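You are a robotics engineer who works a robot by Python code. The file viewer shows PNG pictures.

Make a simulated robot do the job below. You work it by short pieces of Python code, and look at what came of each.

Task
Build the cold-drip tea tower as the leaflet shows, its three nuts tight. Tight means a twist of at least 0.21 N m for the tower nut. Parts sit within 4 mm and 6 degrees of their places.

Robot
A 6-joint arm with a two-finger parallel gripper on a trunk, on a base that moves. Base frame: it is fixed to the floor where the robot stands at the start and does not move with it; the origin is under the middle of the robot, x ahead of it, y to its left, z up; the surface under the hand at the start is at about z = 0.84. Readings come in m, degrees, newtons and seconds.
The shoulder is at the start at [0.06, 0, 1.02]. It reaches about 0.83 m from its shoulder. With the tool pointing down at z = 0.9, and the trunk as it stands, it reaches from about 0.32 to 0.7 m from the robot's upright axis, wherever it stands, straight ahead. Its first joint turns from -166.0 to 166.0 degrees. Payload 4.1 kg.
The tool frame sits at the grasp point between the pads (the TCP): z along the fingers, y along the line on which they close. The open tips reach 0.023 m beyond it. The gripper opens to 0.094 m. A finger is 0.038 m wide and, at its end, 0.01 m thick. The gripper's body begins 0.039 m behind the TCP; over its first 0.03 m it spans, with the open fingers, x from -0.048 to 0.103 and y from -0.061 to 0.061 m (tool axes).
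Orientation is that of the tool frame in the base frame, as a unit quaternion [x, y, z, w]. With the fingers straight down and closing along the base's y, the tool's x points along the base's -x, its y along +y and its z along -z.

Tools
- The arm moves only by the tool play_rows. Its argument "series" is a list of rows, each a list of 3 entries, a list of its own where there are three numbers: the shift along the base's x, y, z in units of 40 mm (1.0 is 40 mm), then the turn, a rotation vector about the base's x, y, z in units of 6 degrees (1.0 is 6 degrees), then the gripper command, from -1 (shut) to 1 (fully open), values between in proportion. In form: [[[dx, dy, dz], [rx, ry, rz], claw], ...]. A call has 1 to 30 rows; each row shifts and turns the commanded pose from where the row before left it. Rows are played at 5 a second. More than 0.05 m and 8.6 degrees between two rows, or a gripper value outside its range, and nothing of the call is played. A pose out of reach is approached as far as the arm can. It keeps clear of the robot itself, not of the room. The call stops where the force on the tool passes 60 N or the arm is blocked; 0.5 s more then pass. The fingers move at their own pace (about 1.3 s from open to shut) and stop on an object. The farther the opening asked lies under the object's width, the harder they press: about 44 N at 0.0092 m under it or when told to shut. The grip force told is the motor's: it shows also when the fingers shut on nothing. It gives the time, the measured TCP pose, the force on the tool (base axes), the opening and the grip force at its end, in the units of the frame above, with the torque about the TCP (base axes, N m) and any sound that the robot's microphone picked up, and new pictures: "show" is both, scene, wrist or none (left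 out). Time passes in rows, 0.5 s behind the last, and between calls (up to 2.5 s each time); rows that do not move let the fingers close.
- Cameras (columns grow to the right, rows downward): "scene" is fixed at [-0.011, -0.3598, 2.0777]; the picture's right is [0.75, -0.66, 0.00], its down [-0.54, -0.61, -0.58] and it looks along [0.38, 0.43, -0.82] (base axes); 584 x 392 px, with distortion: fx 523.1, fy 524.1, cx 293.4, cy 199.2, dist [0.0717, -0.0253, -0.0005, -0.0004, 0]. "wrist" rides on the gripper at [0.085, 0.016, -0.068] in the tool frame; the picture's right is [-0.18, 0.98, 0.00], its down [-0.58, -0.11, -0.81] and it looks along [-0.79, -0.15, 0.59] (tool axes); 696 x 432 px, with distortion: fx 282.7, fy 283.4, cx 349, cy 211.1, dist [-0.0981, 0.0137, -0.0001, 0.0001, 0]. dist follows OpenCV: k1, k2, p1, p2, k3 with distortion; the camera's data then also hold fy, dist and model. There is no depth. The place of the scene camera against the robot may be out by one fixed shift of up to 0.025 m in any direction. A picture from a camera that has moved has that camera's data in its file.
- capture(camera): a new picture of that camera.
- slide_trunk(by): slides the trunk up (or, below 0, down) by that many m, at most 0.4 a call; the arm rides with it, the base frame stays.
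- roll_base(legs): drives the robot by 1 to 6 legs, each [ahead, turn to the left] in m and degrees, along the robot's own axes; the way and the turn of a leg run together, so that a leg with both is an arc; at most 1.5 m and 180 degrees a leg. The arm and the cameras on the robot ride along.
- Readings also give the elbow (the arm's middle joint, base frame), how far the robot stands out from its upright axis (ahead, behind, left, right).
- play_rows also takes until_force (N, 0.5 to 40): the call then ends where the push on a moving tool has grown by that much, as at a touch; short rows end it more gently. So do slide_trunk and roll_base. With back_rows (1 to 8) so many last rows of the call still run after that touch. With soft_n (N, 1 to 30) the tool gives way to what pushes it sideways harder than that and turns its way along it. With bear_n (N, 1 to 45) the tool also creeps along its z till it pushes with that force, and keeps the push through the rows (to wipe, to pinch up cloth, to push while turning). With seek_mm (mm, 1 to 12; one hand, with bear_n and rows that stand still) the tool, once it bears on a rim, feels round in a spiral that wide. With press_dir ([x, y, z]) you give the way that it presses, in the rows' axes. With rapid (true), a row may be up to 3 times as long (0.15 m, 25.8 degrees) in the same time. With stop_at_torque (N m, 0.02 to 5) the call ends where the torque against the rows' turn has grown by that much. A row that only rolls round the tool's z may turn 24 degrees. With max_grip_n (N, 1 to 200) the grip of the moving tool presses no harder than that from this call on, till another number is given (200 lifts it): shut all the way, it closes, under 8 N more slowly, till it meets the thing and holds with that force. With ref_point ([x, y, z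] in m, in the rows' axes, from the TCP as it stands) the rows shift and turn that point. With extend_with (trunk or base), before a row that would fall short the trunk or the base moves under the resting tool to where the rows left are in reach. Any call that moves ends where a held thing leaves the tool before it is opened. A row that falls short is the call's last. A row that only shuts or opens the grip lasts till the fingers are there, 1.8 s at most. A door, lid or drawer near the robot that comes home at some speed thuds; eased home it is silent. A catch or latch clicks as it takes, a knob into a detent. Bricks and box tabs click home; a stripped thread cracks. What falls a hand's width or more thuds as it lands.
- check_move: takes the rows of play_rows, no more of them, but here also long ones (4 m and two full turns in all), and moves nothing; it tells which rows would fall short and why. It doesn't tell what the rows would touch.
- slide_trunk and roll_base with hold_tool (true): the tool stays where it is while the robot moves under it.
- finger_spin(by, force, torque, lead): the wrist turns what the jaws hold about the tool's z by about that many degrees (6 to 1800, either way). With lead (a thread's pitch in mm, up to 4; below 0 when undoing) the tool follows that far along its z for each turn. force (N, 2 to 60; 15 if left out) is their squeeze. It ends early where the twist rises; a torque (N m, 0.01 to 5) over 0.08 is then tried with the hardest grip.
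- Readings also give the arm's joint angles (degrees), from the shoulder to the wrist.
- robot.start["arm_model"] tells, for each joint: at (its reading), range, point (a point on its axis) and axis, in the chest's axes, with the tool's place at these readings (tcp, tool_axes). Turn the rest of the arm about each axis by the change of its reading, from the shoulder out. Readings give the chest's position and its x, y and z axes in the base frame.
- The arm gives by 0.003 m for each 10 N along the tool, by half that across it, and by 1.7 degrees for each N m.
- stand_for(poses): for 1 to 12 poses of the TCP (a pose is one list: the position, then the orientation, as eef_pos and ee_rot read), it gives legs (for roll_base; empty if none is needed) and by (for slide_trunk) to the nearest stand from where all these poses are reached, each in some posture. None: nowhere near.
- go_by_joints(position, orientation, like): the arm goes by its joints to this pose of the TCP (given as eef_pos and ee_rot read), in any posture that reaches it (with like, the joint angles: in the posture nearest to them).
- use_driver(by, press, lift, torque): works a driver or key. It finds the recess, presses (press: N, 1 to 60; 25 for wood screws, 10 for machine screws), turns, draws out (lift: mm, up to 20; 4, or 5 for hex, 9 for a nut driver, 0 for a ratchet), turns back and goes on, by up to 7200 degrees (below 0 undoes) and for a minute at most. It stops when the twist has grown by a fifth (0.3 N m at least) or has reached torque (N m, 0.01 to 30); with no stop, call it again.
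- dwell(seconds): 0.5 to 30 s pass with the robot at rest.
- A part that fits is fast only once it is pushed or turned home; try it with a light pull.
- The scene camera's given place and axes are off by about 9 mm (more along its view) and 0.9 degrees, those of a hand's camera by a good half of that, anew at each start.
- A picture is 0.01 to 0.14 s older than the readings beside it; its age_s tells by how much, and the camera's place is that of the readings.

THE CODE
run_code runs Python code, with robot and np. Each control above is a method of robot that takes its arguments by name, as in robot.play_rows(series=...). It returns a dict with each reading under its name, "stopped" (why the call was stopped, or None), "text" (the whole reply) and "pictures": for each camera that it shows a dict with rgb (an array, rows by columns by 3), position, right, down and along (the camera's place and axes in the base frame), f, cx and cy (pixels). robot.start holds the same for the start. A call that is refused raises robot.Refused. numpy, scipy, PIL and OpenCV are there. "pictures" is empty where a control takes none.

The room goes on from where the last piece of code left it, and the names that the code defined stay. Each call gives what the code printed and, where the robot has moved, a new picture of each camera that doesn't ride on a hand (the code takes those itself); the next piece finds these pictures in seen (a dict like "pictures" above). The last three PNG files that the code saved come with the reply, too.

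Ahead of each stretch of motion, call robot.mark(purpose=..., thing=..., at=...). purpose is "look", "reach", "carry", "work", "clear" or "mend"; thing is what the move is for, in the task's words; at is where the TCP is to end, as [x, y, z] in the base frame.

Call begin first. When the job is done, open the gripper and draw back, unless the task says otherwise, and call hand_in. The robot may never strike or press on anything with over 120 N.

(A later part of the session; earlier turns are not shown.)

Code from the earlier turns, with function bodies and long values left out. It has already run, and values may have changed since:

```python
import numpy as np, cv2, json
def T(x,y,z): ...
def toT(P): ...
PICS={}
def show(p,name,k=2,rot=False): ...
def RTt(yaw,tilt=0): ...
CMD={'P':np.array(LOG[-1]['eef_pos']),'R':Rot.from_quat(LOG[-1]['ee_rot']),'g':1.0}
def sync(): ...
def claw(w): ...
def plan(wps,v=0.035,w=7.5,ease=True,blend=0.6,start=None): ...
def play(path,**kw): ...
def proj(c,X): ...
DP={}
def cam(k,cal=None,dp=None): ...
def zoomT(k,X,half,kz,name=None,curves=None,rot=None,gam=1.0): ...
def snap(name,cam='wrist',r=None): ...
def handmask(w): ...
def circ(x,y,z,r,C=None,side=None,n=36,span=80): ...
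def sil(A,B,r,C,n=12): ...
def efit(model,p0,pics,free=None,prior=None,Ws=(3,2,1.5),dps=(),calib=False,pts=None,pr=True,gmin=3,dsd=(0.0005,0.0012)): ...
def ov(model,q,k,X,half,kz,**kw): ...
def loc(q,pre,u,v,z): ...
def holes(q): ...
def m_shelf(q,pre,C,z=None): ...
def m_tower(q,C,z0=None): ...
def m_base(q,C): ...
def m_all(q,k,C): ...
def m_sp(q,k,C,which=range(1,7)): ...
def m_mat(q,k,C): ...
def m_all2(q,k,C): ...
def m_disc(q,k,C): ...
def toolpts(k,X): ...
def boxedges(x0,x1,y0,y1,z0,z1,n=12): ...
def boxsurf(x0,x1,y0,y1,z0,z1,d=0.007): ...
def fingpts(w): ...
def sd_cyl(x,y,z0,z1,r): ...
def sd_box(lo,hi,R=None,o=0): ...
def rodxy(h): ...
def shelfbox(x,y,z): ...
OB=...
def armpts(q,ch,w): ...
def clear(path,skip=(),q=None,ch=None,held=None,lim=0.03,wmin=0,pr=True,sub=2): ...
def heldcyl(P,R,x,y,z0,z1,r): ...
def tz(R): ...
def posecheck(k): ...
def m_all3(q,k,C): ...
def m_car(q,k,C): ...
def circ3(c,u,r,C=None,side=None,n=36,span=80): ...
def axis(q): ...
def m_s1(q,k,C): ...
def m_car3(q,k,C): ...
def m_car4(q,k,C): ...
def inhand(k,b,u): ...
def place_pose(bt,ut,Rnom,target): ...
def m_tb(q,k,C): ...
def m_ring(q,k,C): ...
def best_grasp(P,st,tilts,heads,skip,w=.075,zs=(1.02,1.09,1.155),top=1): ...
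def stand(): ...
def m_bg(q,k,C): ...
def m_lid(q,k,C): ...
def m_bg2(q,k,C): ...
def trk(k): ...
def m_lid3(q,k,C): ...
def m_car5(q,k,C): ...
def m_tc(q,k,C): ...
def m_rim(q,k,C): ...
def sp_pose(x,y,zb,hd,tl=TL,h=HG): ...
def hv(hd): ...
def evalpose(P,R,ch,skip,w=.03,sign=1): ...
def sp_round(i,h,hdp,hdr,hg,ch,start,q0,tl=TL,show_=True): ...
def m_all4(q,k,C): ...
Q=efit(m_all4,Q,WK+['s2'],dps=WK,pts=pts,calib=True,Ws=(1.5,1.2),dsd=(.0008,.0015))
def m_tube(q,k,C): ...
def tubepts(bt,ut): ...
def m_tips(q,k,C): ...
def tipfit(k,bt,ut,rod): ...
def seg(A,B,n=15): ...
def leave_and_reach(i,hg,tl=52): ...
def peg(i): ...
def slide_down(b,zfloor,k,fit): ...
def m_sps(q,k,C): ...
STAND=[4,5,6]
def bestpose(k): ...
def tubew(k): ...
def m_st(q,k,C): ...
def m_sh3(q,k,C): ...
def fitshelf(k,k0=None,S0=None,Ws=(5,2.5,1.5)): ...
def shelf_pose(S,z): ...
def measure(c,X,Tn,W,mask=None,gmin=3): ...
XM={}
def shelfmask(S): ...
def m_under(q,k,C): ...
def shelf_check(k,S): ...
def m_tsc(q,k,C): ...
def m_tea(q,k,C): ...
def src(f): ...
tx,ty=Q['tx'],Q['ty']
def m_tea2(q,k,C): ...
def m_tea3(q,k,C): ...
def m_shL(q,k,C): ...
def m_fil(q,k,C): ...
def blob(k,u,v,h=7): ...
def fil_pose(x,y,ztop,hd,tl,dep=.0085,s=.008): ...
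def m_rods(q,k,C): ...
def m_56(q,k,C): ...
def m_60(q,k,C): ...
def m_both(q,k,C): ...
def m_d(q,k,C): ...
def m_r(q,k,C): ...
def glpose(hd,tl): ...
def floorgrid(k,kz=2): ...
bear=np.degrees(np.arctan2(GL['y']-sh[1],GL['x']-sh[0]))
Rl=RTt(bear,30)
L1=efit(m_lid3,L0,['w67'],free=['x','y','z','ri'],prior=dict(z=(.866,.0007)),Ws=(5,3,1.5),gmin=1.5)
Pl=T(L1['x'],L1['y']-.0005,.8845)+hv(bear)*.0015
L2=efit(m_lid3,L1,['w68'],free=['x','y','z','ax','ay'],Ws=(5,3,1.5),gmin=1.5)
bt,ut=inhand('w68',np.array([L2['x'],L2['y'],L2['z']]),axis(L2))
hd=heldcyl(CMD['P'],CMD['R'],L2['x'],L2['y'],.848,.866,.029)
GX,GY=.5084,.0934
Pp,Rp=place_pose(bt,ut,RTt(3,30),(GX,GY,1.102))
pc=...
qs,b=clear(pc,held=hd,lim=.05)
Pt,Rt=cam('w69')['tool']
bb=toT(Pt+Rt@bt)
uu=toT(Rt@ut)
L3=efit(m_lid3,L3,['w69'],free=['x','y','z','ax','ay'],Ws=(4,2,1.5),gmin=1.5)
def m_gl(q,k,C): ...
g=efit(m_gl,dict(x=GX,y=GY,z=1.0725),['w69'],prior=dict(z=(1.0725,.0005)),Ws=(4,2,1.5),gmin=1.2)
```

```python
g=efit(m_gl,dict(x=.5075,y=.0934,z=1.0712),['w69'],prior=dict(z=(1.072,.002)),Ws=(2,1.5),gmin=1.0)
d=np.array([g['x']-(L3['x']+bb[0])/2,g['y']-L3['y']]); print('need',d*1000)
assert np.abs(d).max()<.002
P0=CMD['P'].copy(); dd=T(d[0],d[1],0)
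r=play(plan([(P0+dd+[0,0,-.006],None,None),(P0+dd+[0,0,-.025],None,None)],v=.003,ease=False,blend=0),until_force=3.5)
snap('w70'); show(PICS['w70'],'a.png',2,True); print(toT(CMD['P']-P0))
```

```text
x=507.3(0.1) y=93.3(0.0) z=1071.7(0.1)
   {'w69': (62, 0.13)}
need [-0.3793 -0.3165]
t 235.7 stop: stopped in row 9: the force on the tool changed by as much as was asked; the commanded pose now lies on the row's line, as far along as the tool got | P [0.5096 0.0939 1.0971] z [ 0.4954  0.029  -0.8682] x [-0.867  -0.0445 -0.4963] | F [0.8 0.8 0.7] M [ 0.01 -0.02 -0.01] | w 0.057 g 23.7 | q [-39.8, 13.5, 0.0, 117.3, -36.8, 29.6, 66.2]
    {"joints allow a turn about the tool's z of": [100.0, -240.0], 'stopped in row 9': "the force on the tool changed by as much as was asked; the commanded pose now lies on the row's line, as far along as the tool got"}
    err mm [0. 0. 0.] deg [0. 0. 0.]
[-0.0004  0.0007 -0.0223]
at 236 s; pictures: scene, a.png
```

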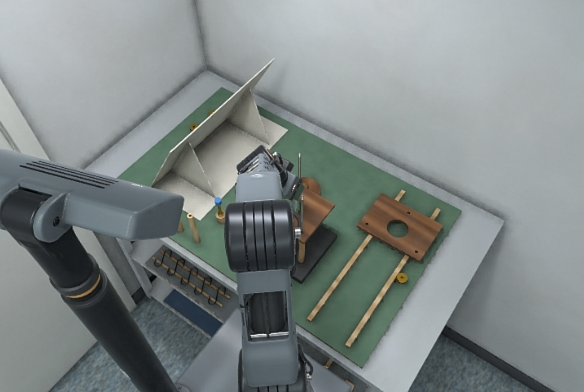

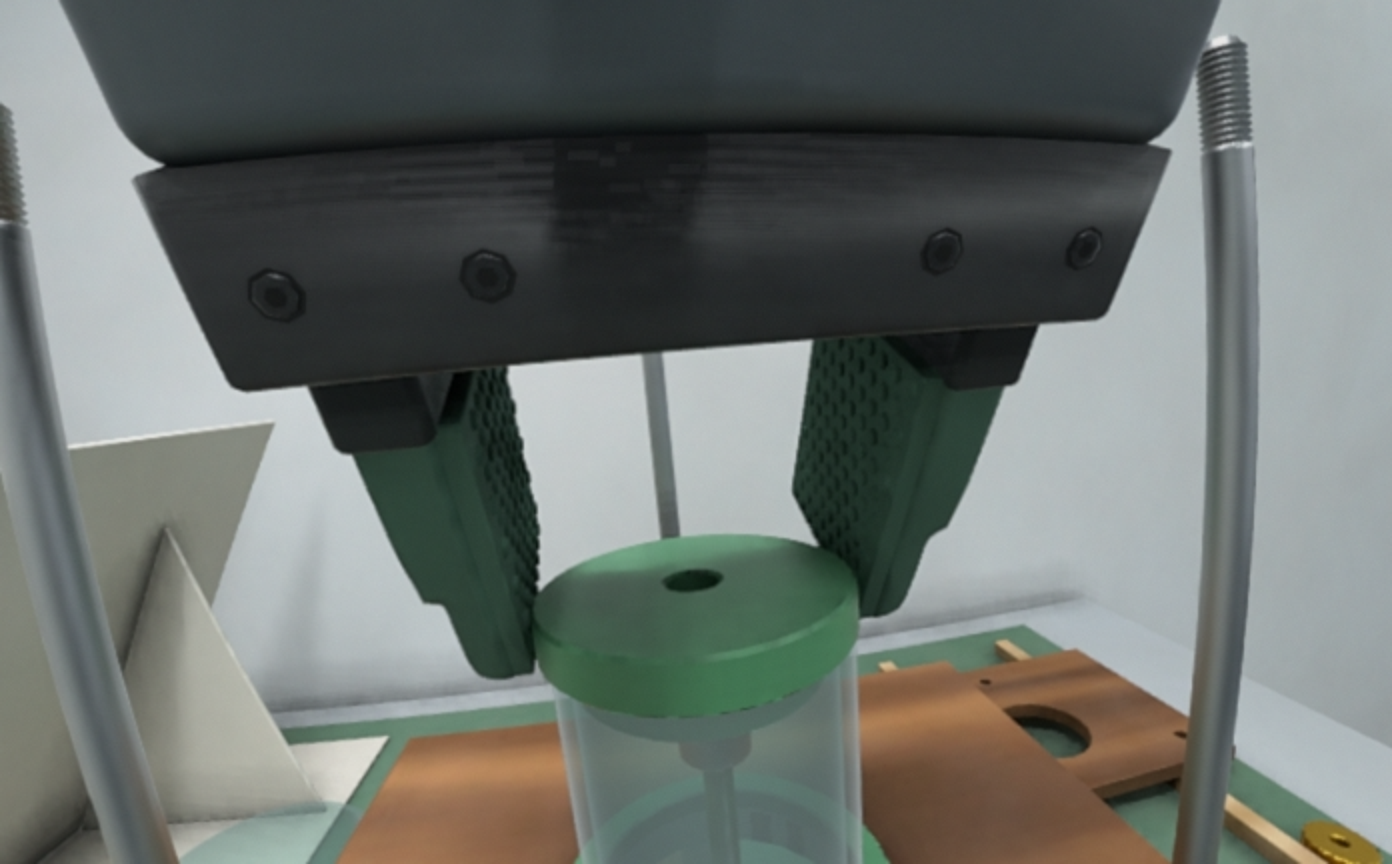

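```python
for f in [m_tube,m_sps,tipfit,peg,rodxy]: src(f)
print(STAND,{k:round(v,4) for k,v in Q.items() if k[0]=='p' or k in('sr','sh','st','sl','si')})
OB['tea']=sd_cyl(tx,ty,1.0,1.081,.029)
SP={i:(Q['p%dx'%i],Q['p%dy'%i]) for i in (4,5,6)}; SOF=.008; SZ=.9684
def sp_grip(i): return T(SP[i][0]-SOF,SP[i][1],SZ),RTt(0,0)
Pg,Rg=sp_grip(6); g0=claw(.07); P0=CMD['P'].copy()
p1=plan([(P0+[0,0,.035],None,None),(P0+T(-.03,0,.095),RTt(0,24),claw(.04)),(T(.40,.14,1.215),RTt(0,10),None),(Pg+T(0,-.02,.15),Rg,claw(.036)),(Pg+[0,0,.04],Rg,None)],start=(CMD['P'],CMD['R'],g0),v=.033)
qs,b=clear(p1+plan([(Pg,Rg,None)],start=p1[-1]),lim=.05); print(qs.round(0)[::2])
```

```text
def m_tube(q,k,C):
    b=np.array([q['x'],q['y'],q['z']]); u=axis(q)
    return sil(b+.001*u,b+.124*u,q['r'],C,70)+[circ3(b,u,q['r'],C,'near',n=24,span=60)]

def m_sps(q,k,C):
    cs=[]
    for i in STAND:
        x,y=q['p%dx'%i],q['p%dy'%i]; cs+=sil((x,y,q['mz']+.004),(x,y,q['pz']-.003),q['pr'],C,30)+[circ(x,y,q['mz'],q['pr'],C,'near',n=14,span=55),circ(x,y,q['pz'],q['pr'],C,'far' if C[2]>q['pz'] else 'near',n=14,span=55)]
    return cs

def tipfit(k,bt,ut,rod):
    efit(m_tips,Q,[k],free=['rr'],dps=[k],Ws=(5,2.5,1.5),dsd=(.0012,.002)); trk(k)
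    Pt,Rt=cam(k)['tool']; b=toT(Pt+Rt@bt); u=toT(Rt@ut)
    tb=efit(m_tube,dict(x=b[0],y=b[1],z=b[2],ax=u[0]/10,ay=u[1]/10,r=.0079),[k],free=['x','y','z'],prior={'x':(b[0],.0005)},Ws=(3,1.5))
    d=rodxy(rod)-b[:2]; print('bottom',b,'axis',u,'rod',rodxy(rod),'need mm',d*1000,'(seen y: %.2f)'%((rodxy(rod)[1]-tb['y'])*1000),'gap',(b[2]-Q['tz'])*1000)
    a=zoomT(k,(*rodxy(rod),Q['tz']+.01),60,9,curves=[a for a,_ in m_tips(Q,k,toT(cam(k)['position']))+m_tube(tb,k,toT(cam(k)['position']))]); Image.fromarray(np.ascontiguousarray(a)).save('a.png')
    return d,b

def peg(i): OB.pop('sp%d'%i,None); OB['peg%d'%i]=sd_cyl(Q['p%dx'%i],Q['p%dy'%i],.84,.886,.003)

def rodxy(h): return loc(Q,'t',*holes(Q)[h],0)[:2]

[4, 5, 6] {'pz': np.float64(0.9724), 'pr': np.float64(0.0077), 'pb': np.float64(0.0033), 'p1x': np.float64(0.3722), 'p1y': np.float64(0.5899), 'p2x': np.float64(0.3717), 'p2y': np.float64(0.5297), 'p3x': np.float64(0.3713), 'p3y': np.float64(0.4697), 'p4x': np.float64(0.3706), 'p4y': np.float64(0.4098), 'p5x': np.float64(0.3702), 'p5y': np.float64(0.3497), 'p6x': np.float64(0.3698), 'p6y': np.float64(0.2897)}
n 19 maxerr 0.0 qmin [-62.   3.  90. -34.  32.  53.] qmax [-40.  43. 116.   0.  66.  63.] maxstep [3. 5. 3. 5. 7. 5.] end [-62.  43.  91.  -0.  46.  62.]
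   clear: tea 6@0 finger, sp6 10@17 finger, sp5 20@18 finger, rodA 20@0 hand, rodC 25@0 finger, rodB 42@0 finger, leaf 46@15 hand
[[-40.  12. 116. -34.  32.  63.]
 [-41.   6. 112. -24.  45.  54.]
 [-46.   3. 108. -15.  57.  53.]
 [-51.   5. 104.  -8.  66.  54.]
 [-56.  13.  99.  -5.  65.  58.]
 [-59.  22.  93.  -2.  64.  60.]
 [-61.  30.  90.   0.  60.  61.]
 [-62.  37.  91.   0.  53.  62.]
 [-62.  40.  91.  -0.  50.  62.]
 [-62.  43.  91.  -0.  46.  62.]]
at 236 s; pictures: none, as the robot has not moved
```

```python
robot.mark(purpose='clear',thing='green lid',at=(P0+T(-.03,0,.095)).tolist())
r=play([(CMD['P'],CMD['R'],g0)])
robot.mark(purpose='reach',thing='spacer',at=Pg.tolist())
r=play(p1)
snap('w71'); snap('s71','scene'); show(PICS['w71'],'a.png',2,True); trk('w71')
def m_top(q,k,C):
    b=np.array([q['x'],q['y'],q['z']]); u=axis(q)   # b = top centre
    return sil(b-.122*u,b-.003*u,q['r'],C,50)+[circ3(b,u,q['r'],C,'far',n=20,span=70),circ3(b,u,q['ri'],C,n=12),circ3(b-q['L']*u,u,q['r'],C,'near',n=20,span=55)]
def fit_sp(k,i,name='b.png'):
    s=efit(m_top,dict(x=SP[i][0],y=SP[i][1],z=.973,ax=0,ay=0,r=.0079,ri=.0035,L=.125),[k],free=['x','y','z','ax','ay'],prior=dict(ax=(0,.0004),ay=(0,.0004),z=(.973,.001)),Ws=(6,3,1.5))
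    ov(m_top,s,k,(s['x'],s['y'],.945),100,5,name=name); return s
s6=fit_sp('w71',6)
```

```text
t 236.5 stop: None | P [0.5093 0.0941 1.098 ] z [ 0.4955  0.0285 -0.8681] x [-0.8671 -0.0426 -0.4963] | F [ 0.   0.  -0.2] M [0. 0. 0.] | w 0.0702 g 0.0 | q [-39.7, 13.5, 0.0, 117.3, -36.7, 29.6, 66.0]
    {'mean force': [0.06, -0.08, 0.26], "joints allow a turn about the tool's z of": [100.0, -240.0]}
    err mm [-0.3  0.2  0.9] deg [ 0.03 -0.   -0.11]
t 240.2 stop: None | P [0.361  0.2895 1.0088] z [ 0.0015 -0.0042 -1.    ] x [-1.      0.0037 -0.0015] | F [-0.3 -0.4 -0.3] M [-0.01  0.01 -0.03] | w 0.0361 g 0.1 | q [-62.2, 38.7, 0.0, 90.3, -0.2, 51.1, 62.6]
    {"joints allow a turn about the tool's z of": [110.0, -230.0]}
    err mm [-0.9 -0.2  0.4] deg [-0.24 -0.09 -0.21]
true-cmd mm [-0.7 -0.2 -0.1] deg [-0.19 -0.08 -0.21] true [0.3612 0.2895 1.0083]
x=368.4(0.3) y=290.0(0.1) z=973.8(0.3) ax=-0.7(0.2) ay=0.3(0.1)
   {'w71': (131, 0.22)}
at 240 s; pictures: scene, a.png, b.png
```

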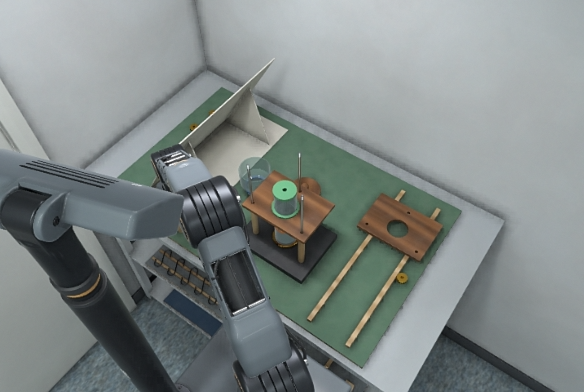

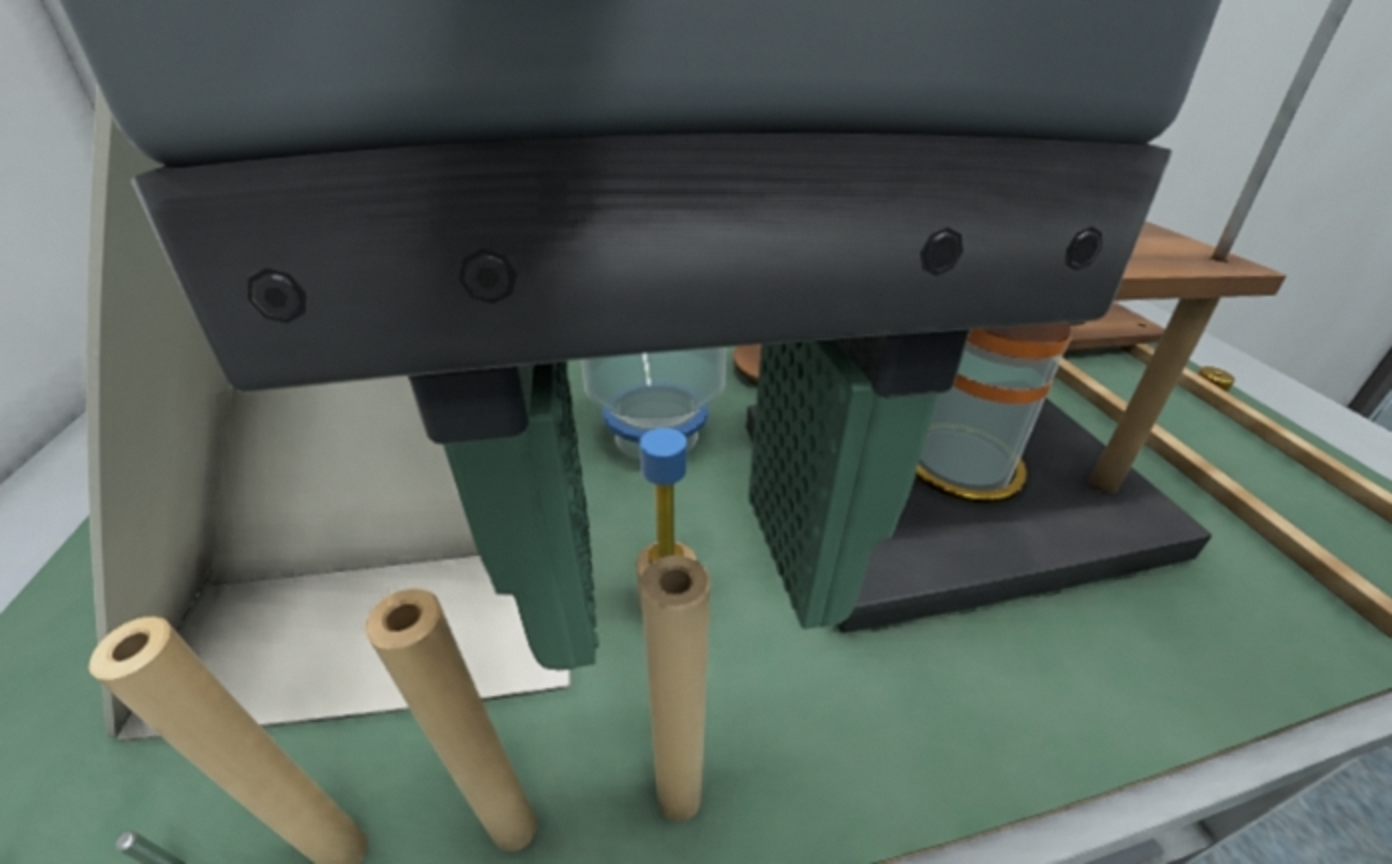

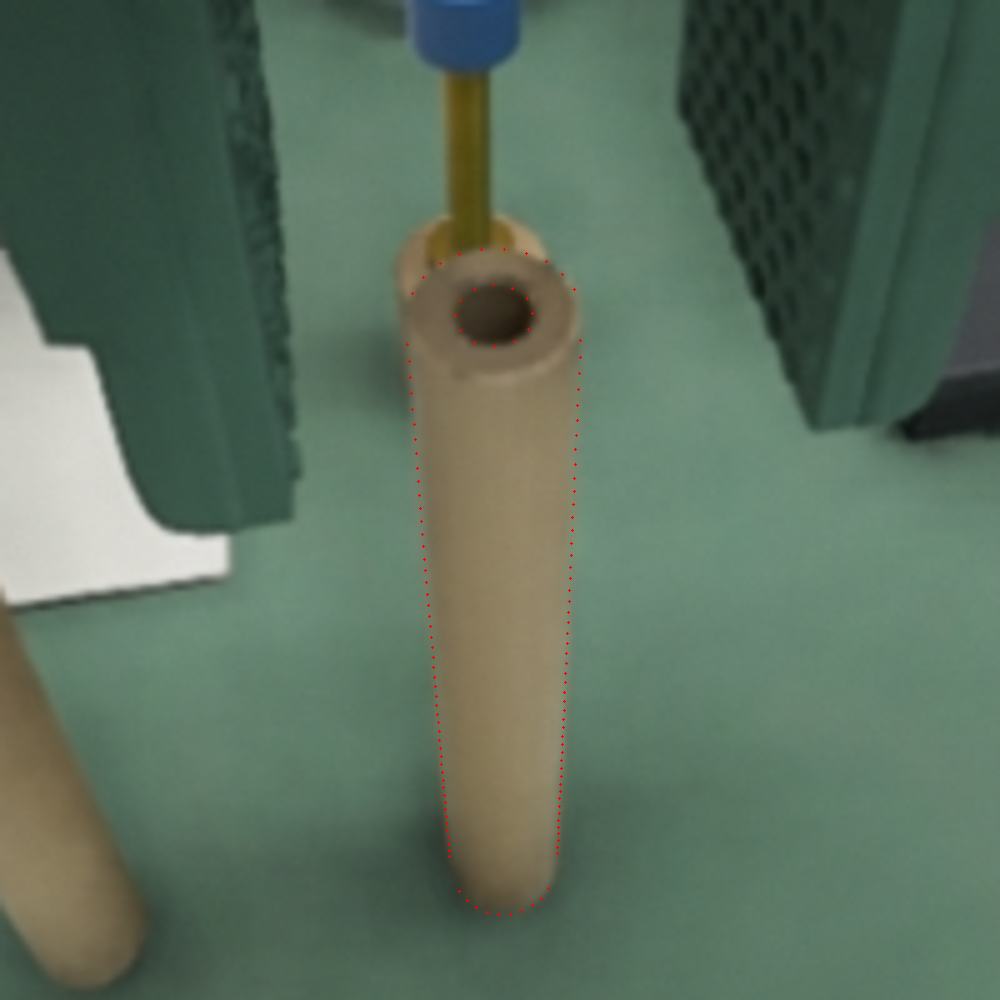

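```python
def grab_sp(s,k):
    e=cam(k[0])['tool'][0]-CMD['P']; Pg=T(s['x']-SOF,s['y'],SZ+.0005)-e
    r=play(plan([(Pg,None,claw(.03))],v=.016))
    r=play([(CMD['P'],CMD['R'],-1.0)],max_grip_n=32)
    snap(k[1]); trk(k[1])
    s2=efit(m_top,s,[k[1]],free=['x','y','z','ax','ay'],prior=dict(ax=(0,.0005),ay=(0,.0005)),Ws=(5,3,1.5))
    ov(m_top,s2,k[1],(s['x'],s['y'],.93),130,4,name='a.png')
    u=axis(s2); bt,ut=inhand(k[1],np.array([s2['x'],s2['y'],s2['z']])-.125*u,u); print(bt*1000,ut); return bt,ut
bt,ut=grab_sp(s6,('w71','w72'))
def sp_path(bt,ut,rod,gap=.006,via=None):
    Pp,Rp=place_pose(bt,ut,RTt(0,0),(*rodxy(rod),Q['tz']+gap)); P0=CMD['P']; t0=toT(P0)
    up=plan([(P0+[0,0,.05],None,None)],v=.017,ease=True)[:-1]
    mid=T(t0[0]+.005,t0[1]-.02,1.16); hi=T(t0[0]*.6+toT(Pp)[0]*.4,min(t0[1]-.06,t0[1]*.5+toT(Pp)[1]*.5+.03),1.295)
    return up+plan([(P0+[0,0,.07],None,None),(mid,None,None),(hi,Rp,None),(Pp+[0,0,.018],Rp,None),(Pp,Rp,None)],v=.03,start=up[-1]),Pp
peg(6); pc,Pp=sp_path(bt,ut,'B'); qs,b=clear(pc,held=tubepts(bt,ut),lim=.05); print(toT(Pp))
```

```text
t 241.5 stop: None | P [0.359  0.291  0.9686] z [ 0.0015 -0.0042 -1.    ] x [-1.      0.0037 -0.0015] | F [ 0.4 -0.1  0.1] M [-0.   -0.01  0.03] | w 0.0297 g 0.1 | q [-62.3, 42.9, 0.0, 90.7, -0.3, 46.6, 62.8]
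    {"joints allow a turn about the tool's z of": [110.0, -230.0]}
    err mm [-2.1  0.8 -0.4] deg [-0.24 -0.09 -0.21]
t 243.4 stop: None | P [0.3586 0.2899 0.9698] z [ 0.0013 -0.0062 -1.    ] x [-1.      0.0037 -0.0013] | F [ 0.1 -0.6 -0.1] M [0.01 0.02 0.03] | w 0.0152 g 24.2 | q [-62.3, 42.9, 0.0, 90.7, -0.3, 46.6, 62.9]
    {'mean force': [0.17, -0.05, -0.02], "joints allow a turn about the tool's z of": [110.0, -230.0]}
    err mm [-2.4 -0.3  0.8] deg [-0.35 -0.07 -0.21]
true-cmd mm [-1.9 -0.3  1.2] deg [-0.29 -0.11 -0.26] true [0.3592 0.2899 0.9702]
x=368.0(0.6) y=290.2(0.2) z=975.6(0.4) ax=-0.7(0.3) ay=0.7(0.1)
   {'w72': (77, 0.21)}
[ -9.5582   0.0318 119.5585] [ 0.0057  0.0023 -1.    ]
n 21 maxerr 0.0 qmin [-62.  23.  60.  -0.  47.  30.] qmax [-30.  42.  91.   0.  95.  62.] maxstep [3. 3. 5. 0. 4. 3.] end [-30.  26.  62.   0.  92.  30.]
   clear: peg6 4@2 held, rodB 7@20 held, mat 10@0 held, rodC 22@15 held, sp5 37@0 finger, leaf 45@3 hand
[0.5608 0.0935 1.2816]
at 243 s; pictures: scene, a.png
```

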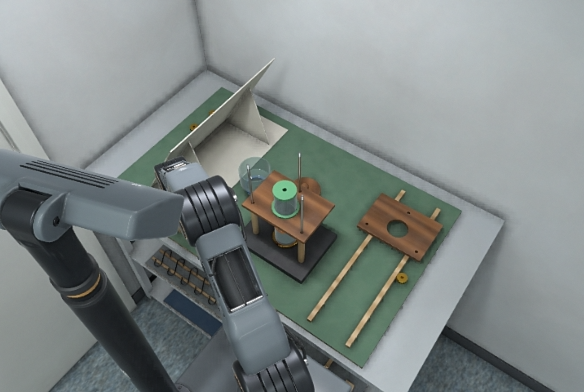

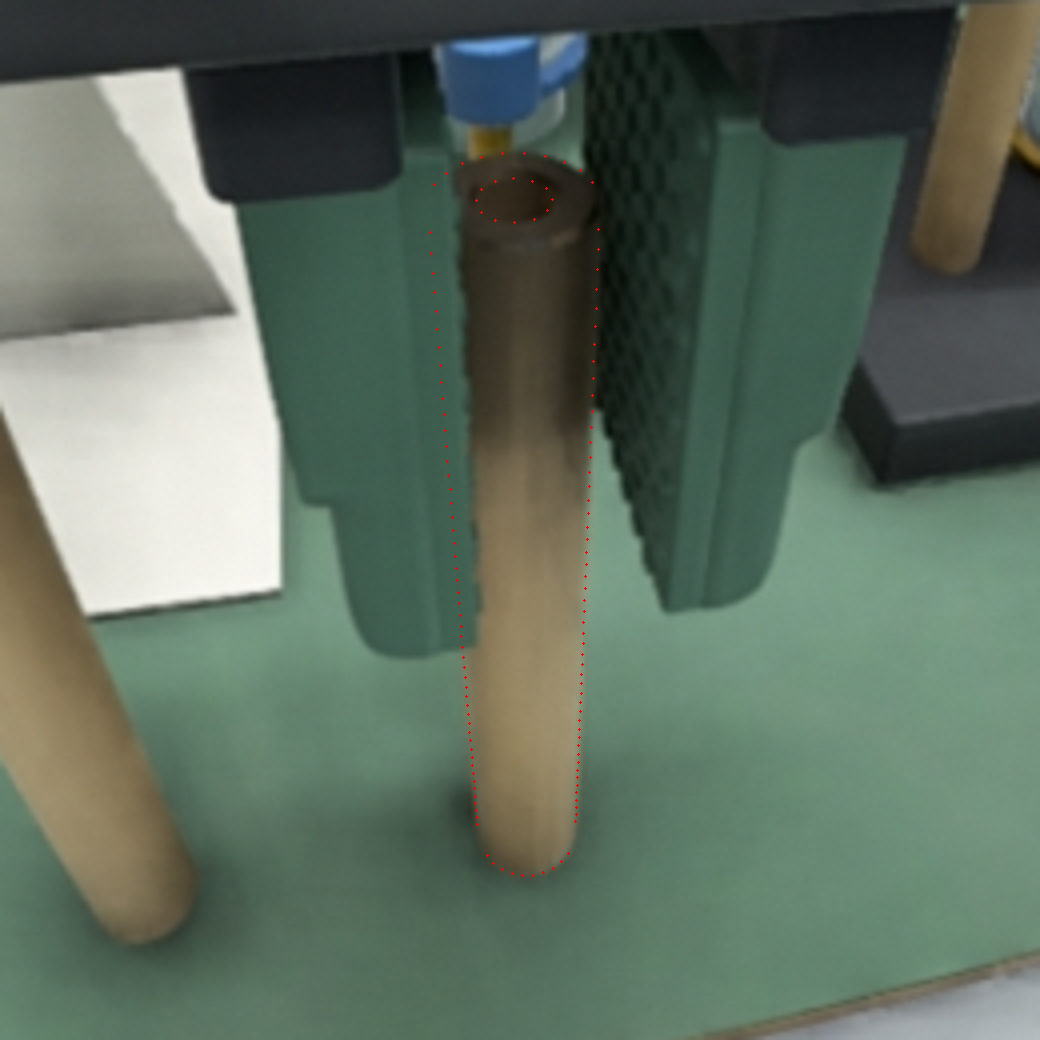

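```python
def refit_sp(s,k):
    s2=efit(m_top,s,[k],free=['x','y','ax','ay'],prior=dict(ax=(0,.0005),ay=(0,.0005)),Ws=(3,1.5))
    u=axis(s2); bt,ut=inhand(k,np.array([s2['x'],s2['y'],s2['z']])-.125*u,u); print(bt*1000,ut); return bt,ut
bt,ut=refit_sp(dict(s6,z=.974),'w72')
pc,Pp=sp_path(bt,ut,'B')
robot.mark(purpose='carry',thing='spacer',at=(Pp-[0,0,.156]).tolist())
r=play(pc)
snap('w73'); snap('s73','scene'); show(PICS['w73'],'b.png',2,True)
d,b=tipfit('w73',bt,ut,'B')
```

```text
x=370.1(0.1) y=289.8(0.1) ax=0.3(0.1) ay=0.5(0.1)
   {'w72': (74, 0.25)}
[-10.2422  -0.1489 121.1803] [-0.005   0.0004 -1.    ]
t 248.0 stop: None | P [0.5571 0.0929 1.2832] z [ 0.002  -0.0002 -1.    ] x [-1.      0.0035 -0.002 ] | F [0.  0.  0.1] M [-0.    0.03  0.  ] | w 0.0152 g 24.4 | q [-30.1, 25.1, 0.0, 63.5, -0.1, 91.2, 30.3]
    {"joints allow a turn about the tool's z of": [140.0, -200.0]}
    err mm [-1.7 -1.   0.1] deg [-0.04  0.17 -0.2 ]
rr=2.2(0.0)
   {'w73': (126, 0.19)}
   dp w73 [-0.33 -0.79 -0.1 ] [ 0.06 -0.   -0.  ]
true-cmd mm [-1.1 -2.1 -0.6] deg [ 0.01  0.12 -0.2 ] true [0.5577 0.0918 1.2825]
x=566.0(0.2) y=92.3(0.0) z=1166.7(0.6)
   {'w73': (85, 0.12)}
bottom [0.5683 0.0917 1.1614] axis [ 0.002  -0.0002  1.    ] rod [0.5697 0.0938] need mm [1.3258 2.0966] (seen y: 1.54) gap 5.397415485777879
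at 248 s; pictures: scene, b.png, a.png
```

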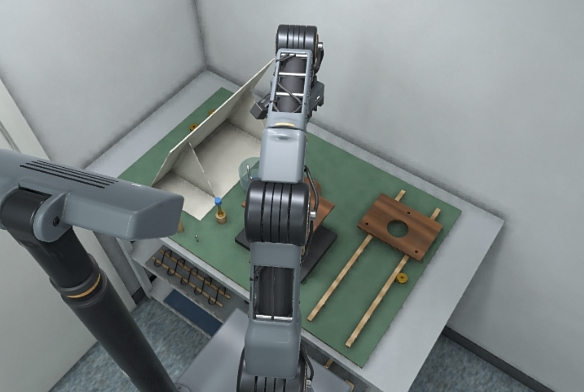

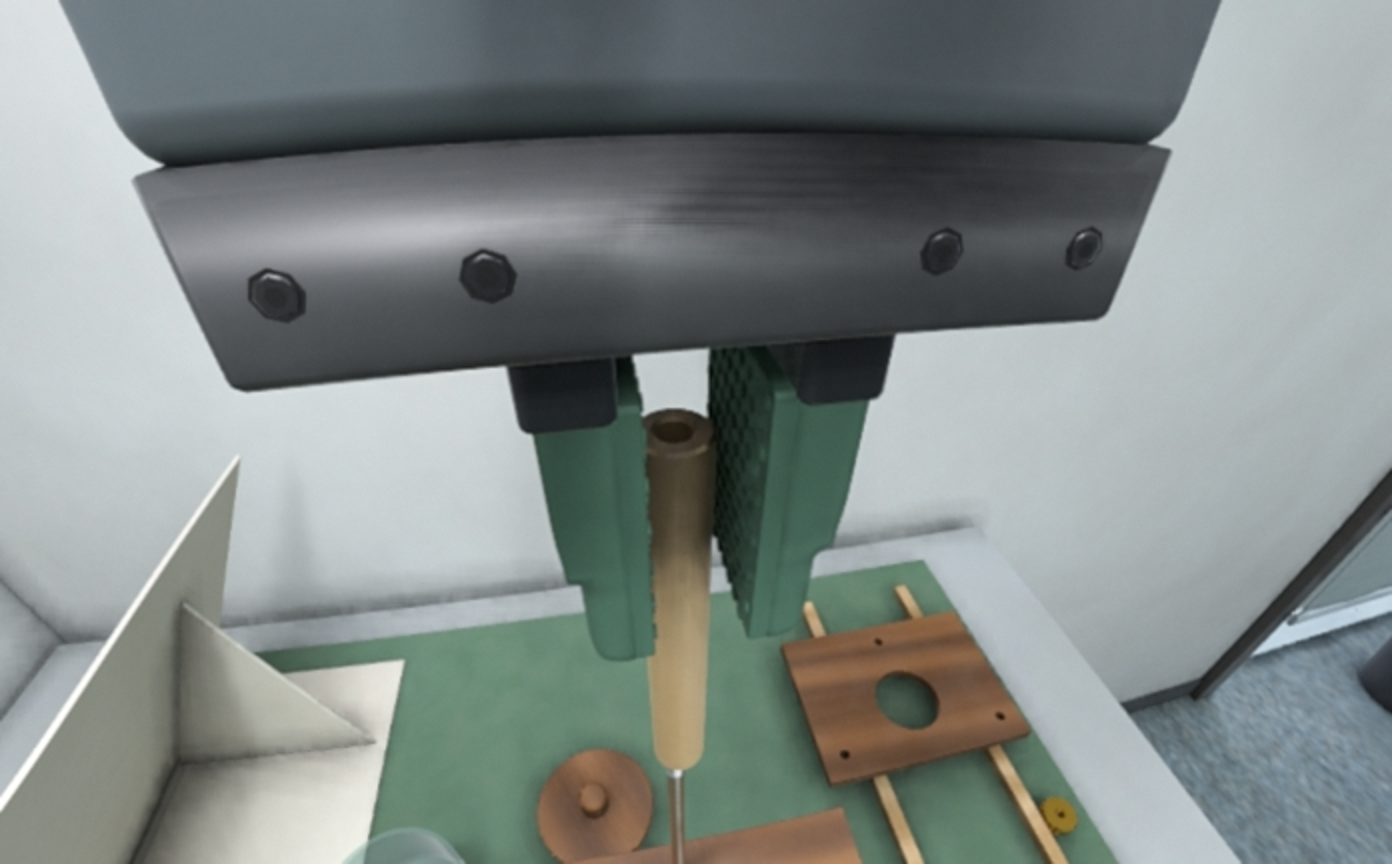

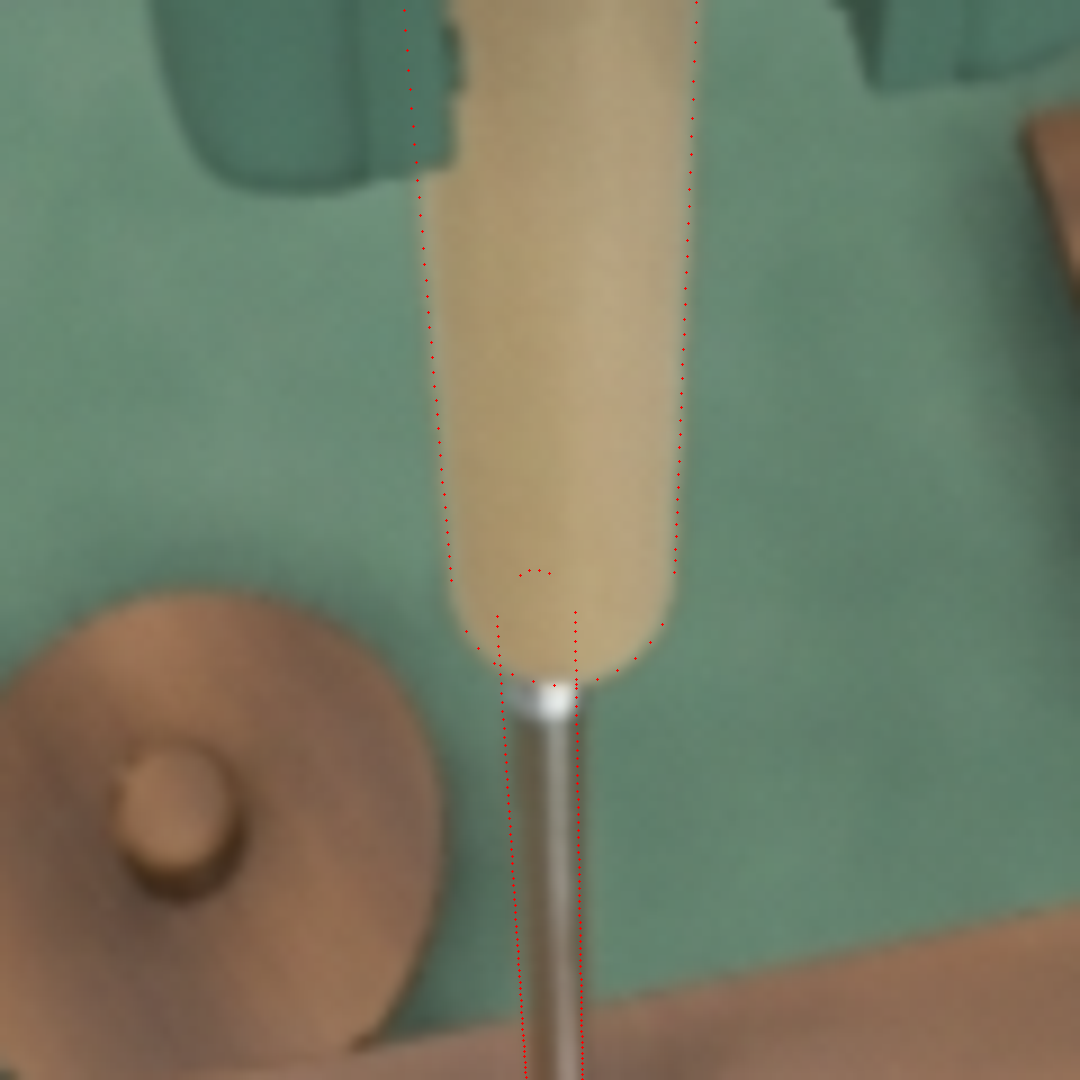

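```python
def tubemask(k,bt,ut,pad=3):
    c=cam(k); Pt,Rt=c['tool']; X=tubepts(bt,ut)@Rt.T+Pt; m=np.zeros((432,696),np.uint8)
    cv2.fillConvexPoly(m,cv2.convexHull(proj(c,X).round().astype(np.int32)),1); return cv2.dilate(m,np.ones((2*pad+1,2*pad+1),np.uint8))
BARE='ABC'; DONE=''
def m_up(q,k,C):
    L=lambda u,v:loc(Q,'m',u,v,Q['mz']); cs=[]
    for n in BARE: x,y=rodxy(n); cs+=sil((x,y,1.012),(x,y,1.139),.003,C,30)
    for n in DONE: x,y=rodxy(n); cs+=sil((x,y,1.134),(x,y,1.153),.003,C,8)
    cs+=m_shelf(Q,'2',C)+[seg(L(Q['mw'],0),L(Q['mw'],.55),30),seg(L(.35,0),L(Q['mw'],0),12)]
    cs+=m_shL(dict(x=q['sx'],y=q['sy'],z=1.0058,a=Q['ta']/10,R=.029),k,C)[:2]+[seg(loc(dict(tx=q['sx'],ty=q['sy'],ta=Q['ta']),'t',.08,-.09,1.0058),loc(dict(tx=q['sx'],ty=q['sy'],ta=Q['ta']),'t',.08,.09,1.0058),24)]
    return cs
SL=dict(sx=.5077,sy=.0935)
def upfit(k,bt,ut,rod):
    DP.pop(k,None); XM['on']=tubemask(k,bt,ut)
    s=efit(m_up,SL,[k],dps=[k],prior=dict(sx=(.5077,.0005),sy=(.0935,.0003)),Ws=(3,2,1.5),dsd=(.0012,.002)); XM['on']=None; trk(k)
    Pt,Rt=cam(k)['tool']; b=toT(Pt+Rt@bt); u=toT(Rt@ut)
    tb=efit(m_tube,dict(x=b[0],y=b[1],z=b[2],ax=u[0]/10,ay=u[1]/10,r=.0079),[k],free=['x','y','r'],Ws=(3,1.5))
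    d=rodxy(rod)-[tb['x'],tb['y']]; print('bottom',b,'axis',u,'need mm (in-hand)',(rodxy(rod)-b[:2])*1000,'(seen)',d*1000,'gap',(b[2]-Q['tz'])*1000)
    C=toT(cam(k)['position'])
    zoomT(k,(*rodxy(rod),Q['tz']-.02),150,4,name='a.png',curves=[a for a,_ in m_up(s,k,C)+m_tube(tb,k,C)]); return d,b
d,b=upfit('w73',bt,ut,'B')
```

```text
sx=507.3(0.2) sy=93.6(0.2)
   {'w73': (204, 0.13)}
   dp w73 [-0.45  0.04  0.12] [0.03 0.01 0.06]
true-cmd mm [-1.2 -1.3 -0.4] deg [-0.02  0.13 -0.13] true [0.5576 0.0926 1.2828]
x=568.4(0.1) y=92.7(0.0) r=8.2(0.0)
   {'w73': (87, 0.12)}
bottom [0.5682 0.0925 1.1616] axis [0.0023 0.0003 1.    ] need mm (in-hand) [1.4769 1.3109] (seen) [1.2949 1.138 ] gap 5.619196362564249
at 248 s; pictures: a.png
```

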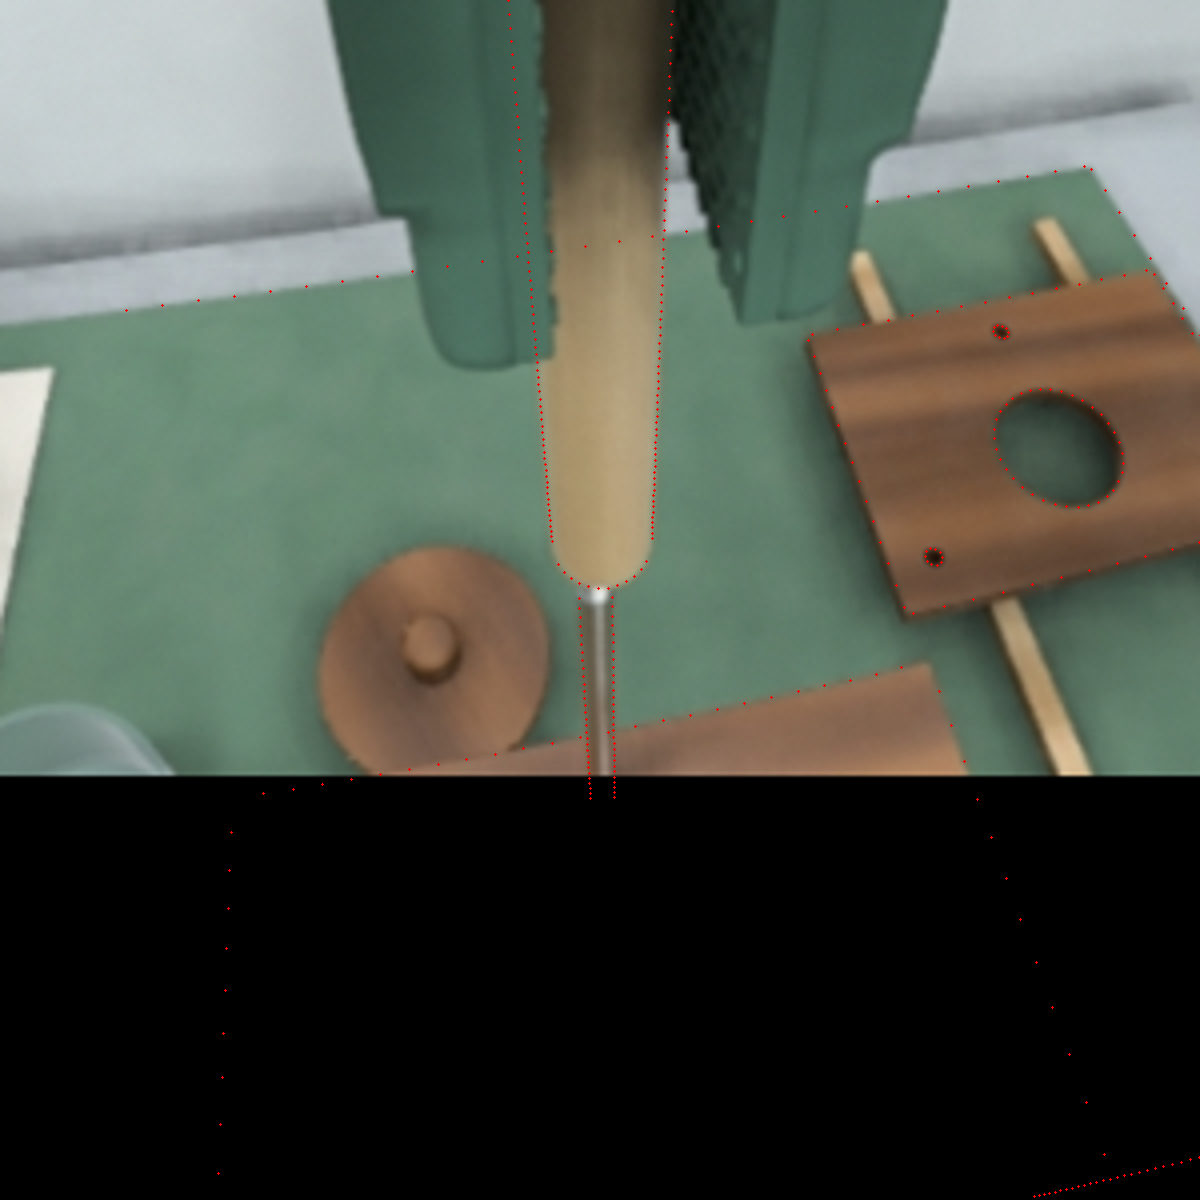

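```python
def sp_insert(d,b,zfloor=1.006):
    P0=CMD['P'].copy(); dd=T(d[0],d[1],0)
    r=play([(P0+dd+[0,0,-.001],CMD['R'],-1.),(P0+dd+[0,0,-.003],CMD['R'],-1.)]+[(P0+dd+[0,0,-.003-.003*i],CMD['R'],-1.) for i in range(1,6)],until_force=3)
    if r['stopped']: return r
    dz=b[2]-.018-zfloor
    r=play(plan([(CMD['P']+T(0,0,-(dz-.008)),None,None)],v=.0135))
    if not r['stopped'] and np.linalg.norm(r['ft_force'])<10:
        r=play(plan([(CMD['P']+[0,0,-.013],None,None)],v=.003,ease=False),until_force=3)
    print('travel',toT(np.array(r['eef_pos'])-P0),'expected',b[2]-zfloor); return r
r=sp_insert(np.array([.0014,.0012]),b)
snap('w74'); show(PICS['w74'],'a.png',2,True)
```

```text
t 249.9 stop: None | P [0.5598 0.0946 1.2666] z [ 0.0104  0.0028 -0.9999] x [-0.9999  0.0035 -0.0104] | F [ 0.2  0.1 -1.3] M [0.   0.02 0.02] | w 0.0152 g 24.5 | q [-30.2, 25.0, 0.0, 66.6, -0.1, 87.8, 30.4]
    {"joints allow a turn about the tool's z of": [140.0, -200.0]}
    err mm [-0.4 -0.5  1.5] deg [ 0.14 -0.31 -0.2 ]
t 252.5 stop: None | P [0.5607 0.0956 1.1366] z [ 0.0106  0.0048 -0.9999] x [-0.9999  0.0035 -0.0106] | F [ 0.1 -0.4  0.2] M [ 0.02 -0.03 -0.04] | w 0.0152 g 25.0 | q [-30.2, 27.8, 0.0, 84.6, -0.1, 67.0, 30.4]
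    {"joints allow a turn about the tool's z of": [140.0, -200.0]}
    err mm [0.5 0.5 1.1] deg [ 0.25 -0.32 -0.2 ]
t 254.2 stop: stopped in row 5: the force on the tool changed by as much as was asked; the commanded pose now lies on the row's line, as far along as the tool got | P [0.5596 0.0935 1.1243] z [ 0.0106  0.0048 -0.9999] x [-0.9999  0.0016 -0.0106] | F [ 0.6 -0.1  1. ] M [-0.01 -0.01  0.02] | w 0.0152 g 25.4 | q [-30.2, 28.3, 0.0, 85.8, -0.1, 65.4, 30.4]
    {"joints allow a turn about the tool's z of": [140.0, -200.0], 'stopped in row 5': "the force on the tool changed by as much as was asked; the commanded pose now lies on the row's line, as far along as the tool got"}
    err mm [0. 0. 0.] deg [0. 0. 0.]
travel [ 0.0008 -0.0004 -0.1588] expected 0.15561919636256416
at 254 s; pictures: scene, a.png
```

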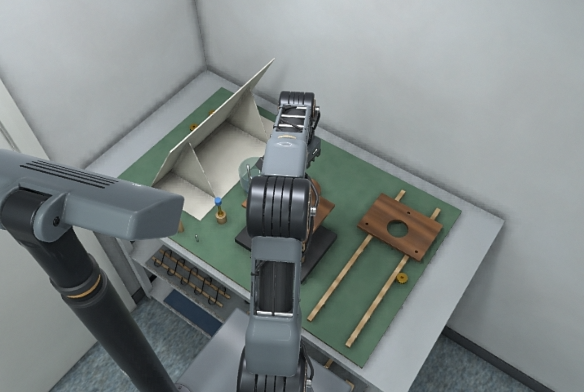

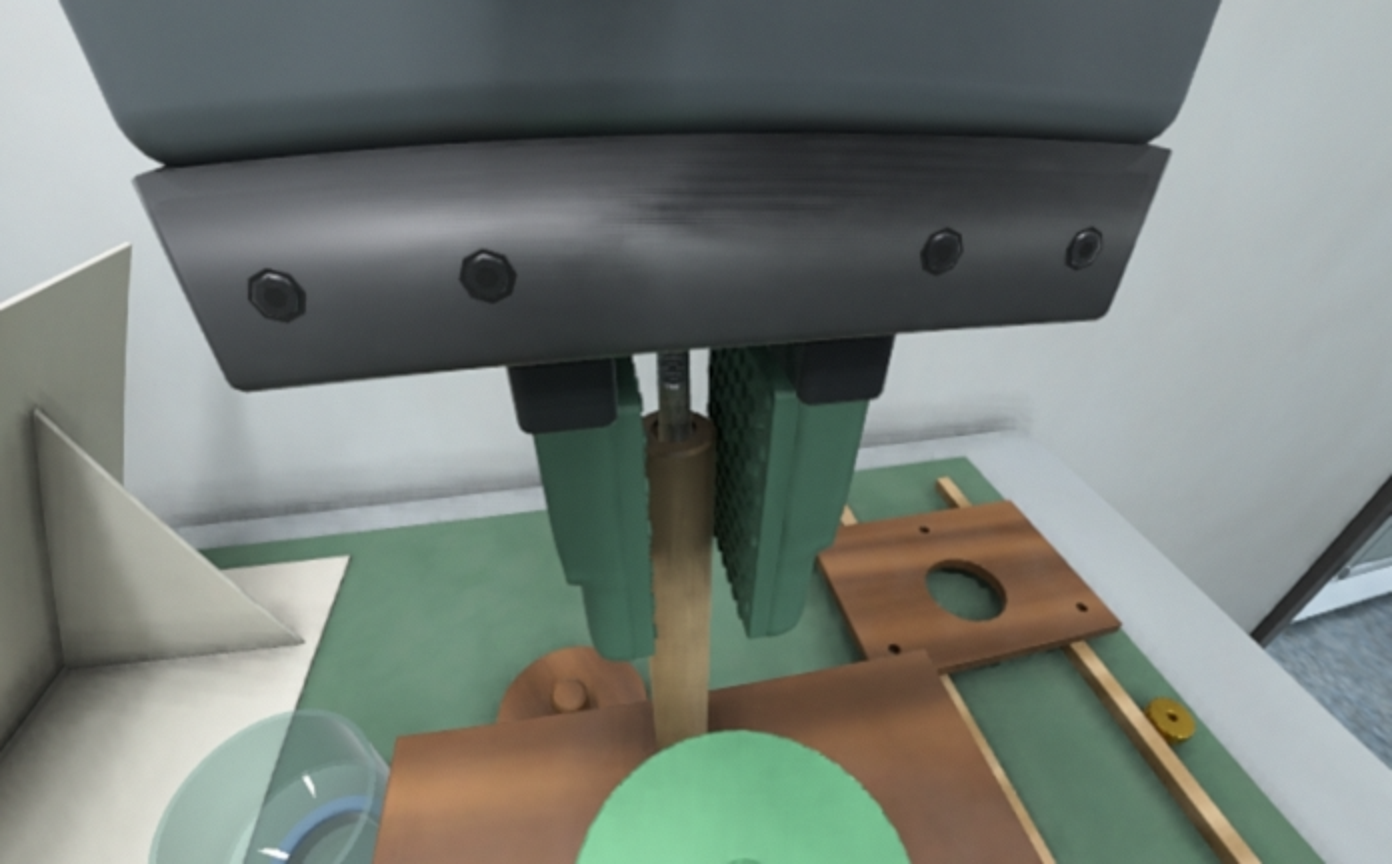

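```python
def chk_sp(k,rod):
    x,y=rodxy(rod); m=lambda q,k,C:[circ(q['x'],q['y'],q['z'],.008,C,'near',n=20,span=50),circ(q['x'],q['y'],q['z'],.008,C,'far',n=30,span=70)]
    return efit(m,dict(x=x,y=y,z=1.131),[k],prior=dict(x=(x,.0005),y=(y,.0005)),Ws=(4,2,1.5),gmin=1.5)
chk_sp('w74','B')
OB['uB']=sd_cyl(*rodxy('B'),1.0,1.131,.008); BARE='AC'; DONE='B'
def to_sp(i):
    Pg,Rg=sp_grip(i); P0=CMD['P'].copy(); t0=toT(P0); g0=claw(.036)
    return plan([(T(t0[0],t0[1],1.19),None,None),(T(t0[0]*.6+.362*.4,t0[1]*.65+SP[i][1]*.35,1.205),Rg,None),(Pg+T(.002,-.03,.19),Rg,None),(Pg+[0,0,.10],Rg,None),(Pg+[0,0,.04],Rg,None)],start=(CMD['P'],CMD['R'],g0),v=.034),Pg,g0
p1,Pg,g0=to_sp(5); qs,bb_=clear(p1+plan([(Pg,None,None)],start=p1[-1]),lim=.04)
assert min(v[0] for v in bb_.values())>.007
robot.mark(purpose='clear',thing='spacer',at=(CMD['P']+[0,0,.066]).tolist())
r=play([(CMD['P'],CMD['R'],g0)])
robot.mark(purpose='reach',thing='spacer',at=Pg.tolist())
r=play(p1)
snap('w75'); snap('s75','scene'); trk('w75'); s5=fit_sp('w75',5)
```

```text
x=569.9(0.5) y=94.0(0.4) z=1131.0(0.4)
   {'w74': (11, 0.36)}
n 20 maxerr 0.0 qmin [-65.  23.  72.  -0.  54.  30.] qmax [-30.  52.  84.   0.  77.  65.] maxstep [4. 4. 3. 0. 5. 4.] end [-65.  52.  74.   0.  54.  65.]
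   clear: rodB 9@2 finger, uB 10@0 finger, sp5 10@18 finger, leaf 12@15 hand, rodC 19@6 finger, sp4 20@19 finger, tea 38@0 finger
t 255.0 stop: None | P [0.5596 0.0936 1.1241] z [ 0.0104  0.0028 -0.9999] x [-0.9999  0.0015 -0.0104] | F [-0.4  0.4 -0.1] M [ 0.    0.02 -0.01] | w 0.0363 g 0.1 | q [-30.2, 28.3, 0.0, 85.8, -0.1, 65.4, 30.4]
    {'mean force': [-0.02, -0.18, 0.02], "joints allow a turn about the tool's z of": [140.0, -200.0]}
    err mm [ 0.   0.1 -0.2] deg [-0.11  0.01 -0.  ]
t 259.0 stop: None | P [0.3627 0.3501 1.0086] z [-0.0027 -0.0057 -1.    ] x [-1.     -0.0004  0.0027] | F [-0.1  0.4 -0.3] M [-0.04  0.02 -0.01] | w 0.0363 g 0.0 | q [-64.9, 48.3, 0.0, 72.9, 0.1, 59.1, 65.0]
    {"joints allow a turn about the tool's z of": [100.0, -230.0]}
    err mm [0.5 0.4 0.2] deg [-0.33  0.15  0.03]
true-cmd mm [0.  1.  0.8] deg [-0.26  0.18 -0.1 ] true [0.3622 0.3507 1.0092]
x=369.2(0.3) y=349.6(0.1) z=974.1(0.3) ax=-0.6(0.2) ay=0.3(0.1)
   {'w75': (130, 0.15)}
at 259 s; pictures: scene, b.png
```

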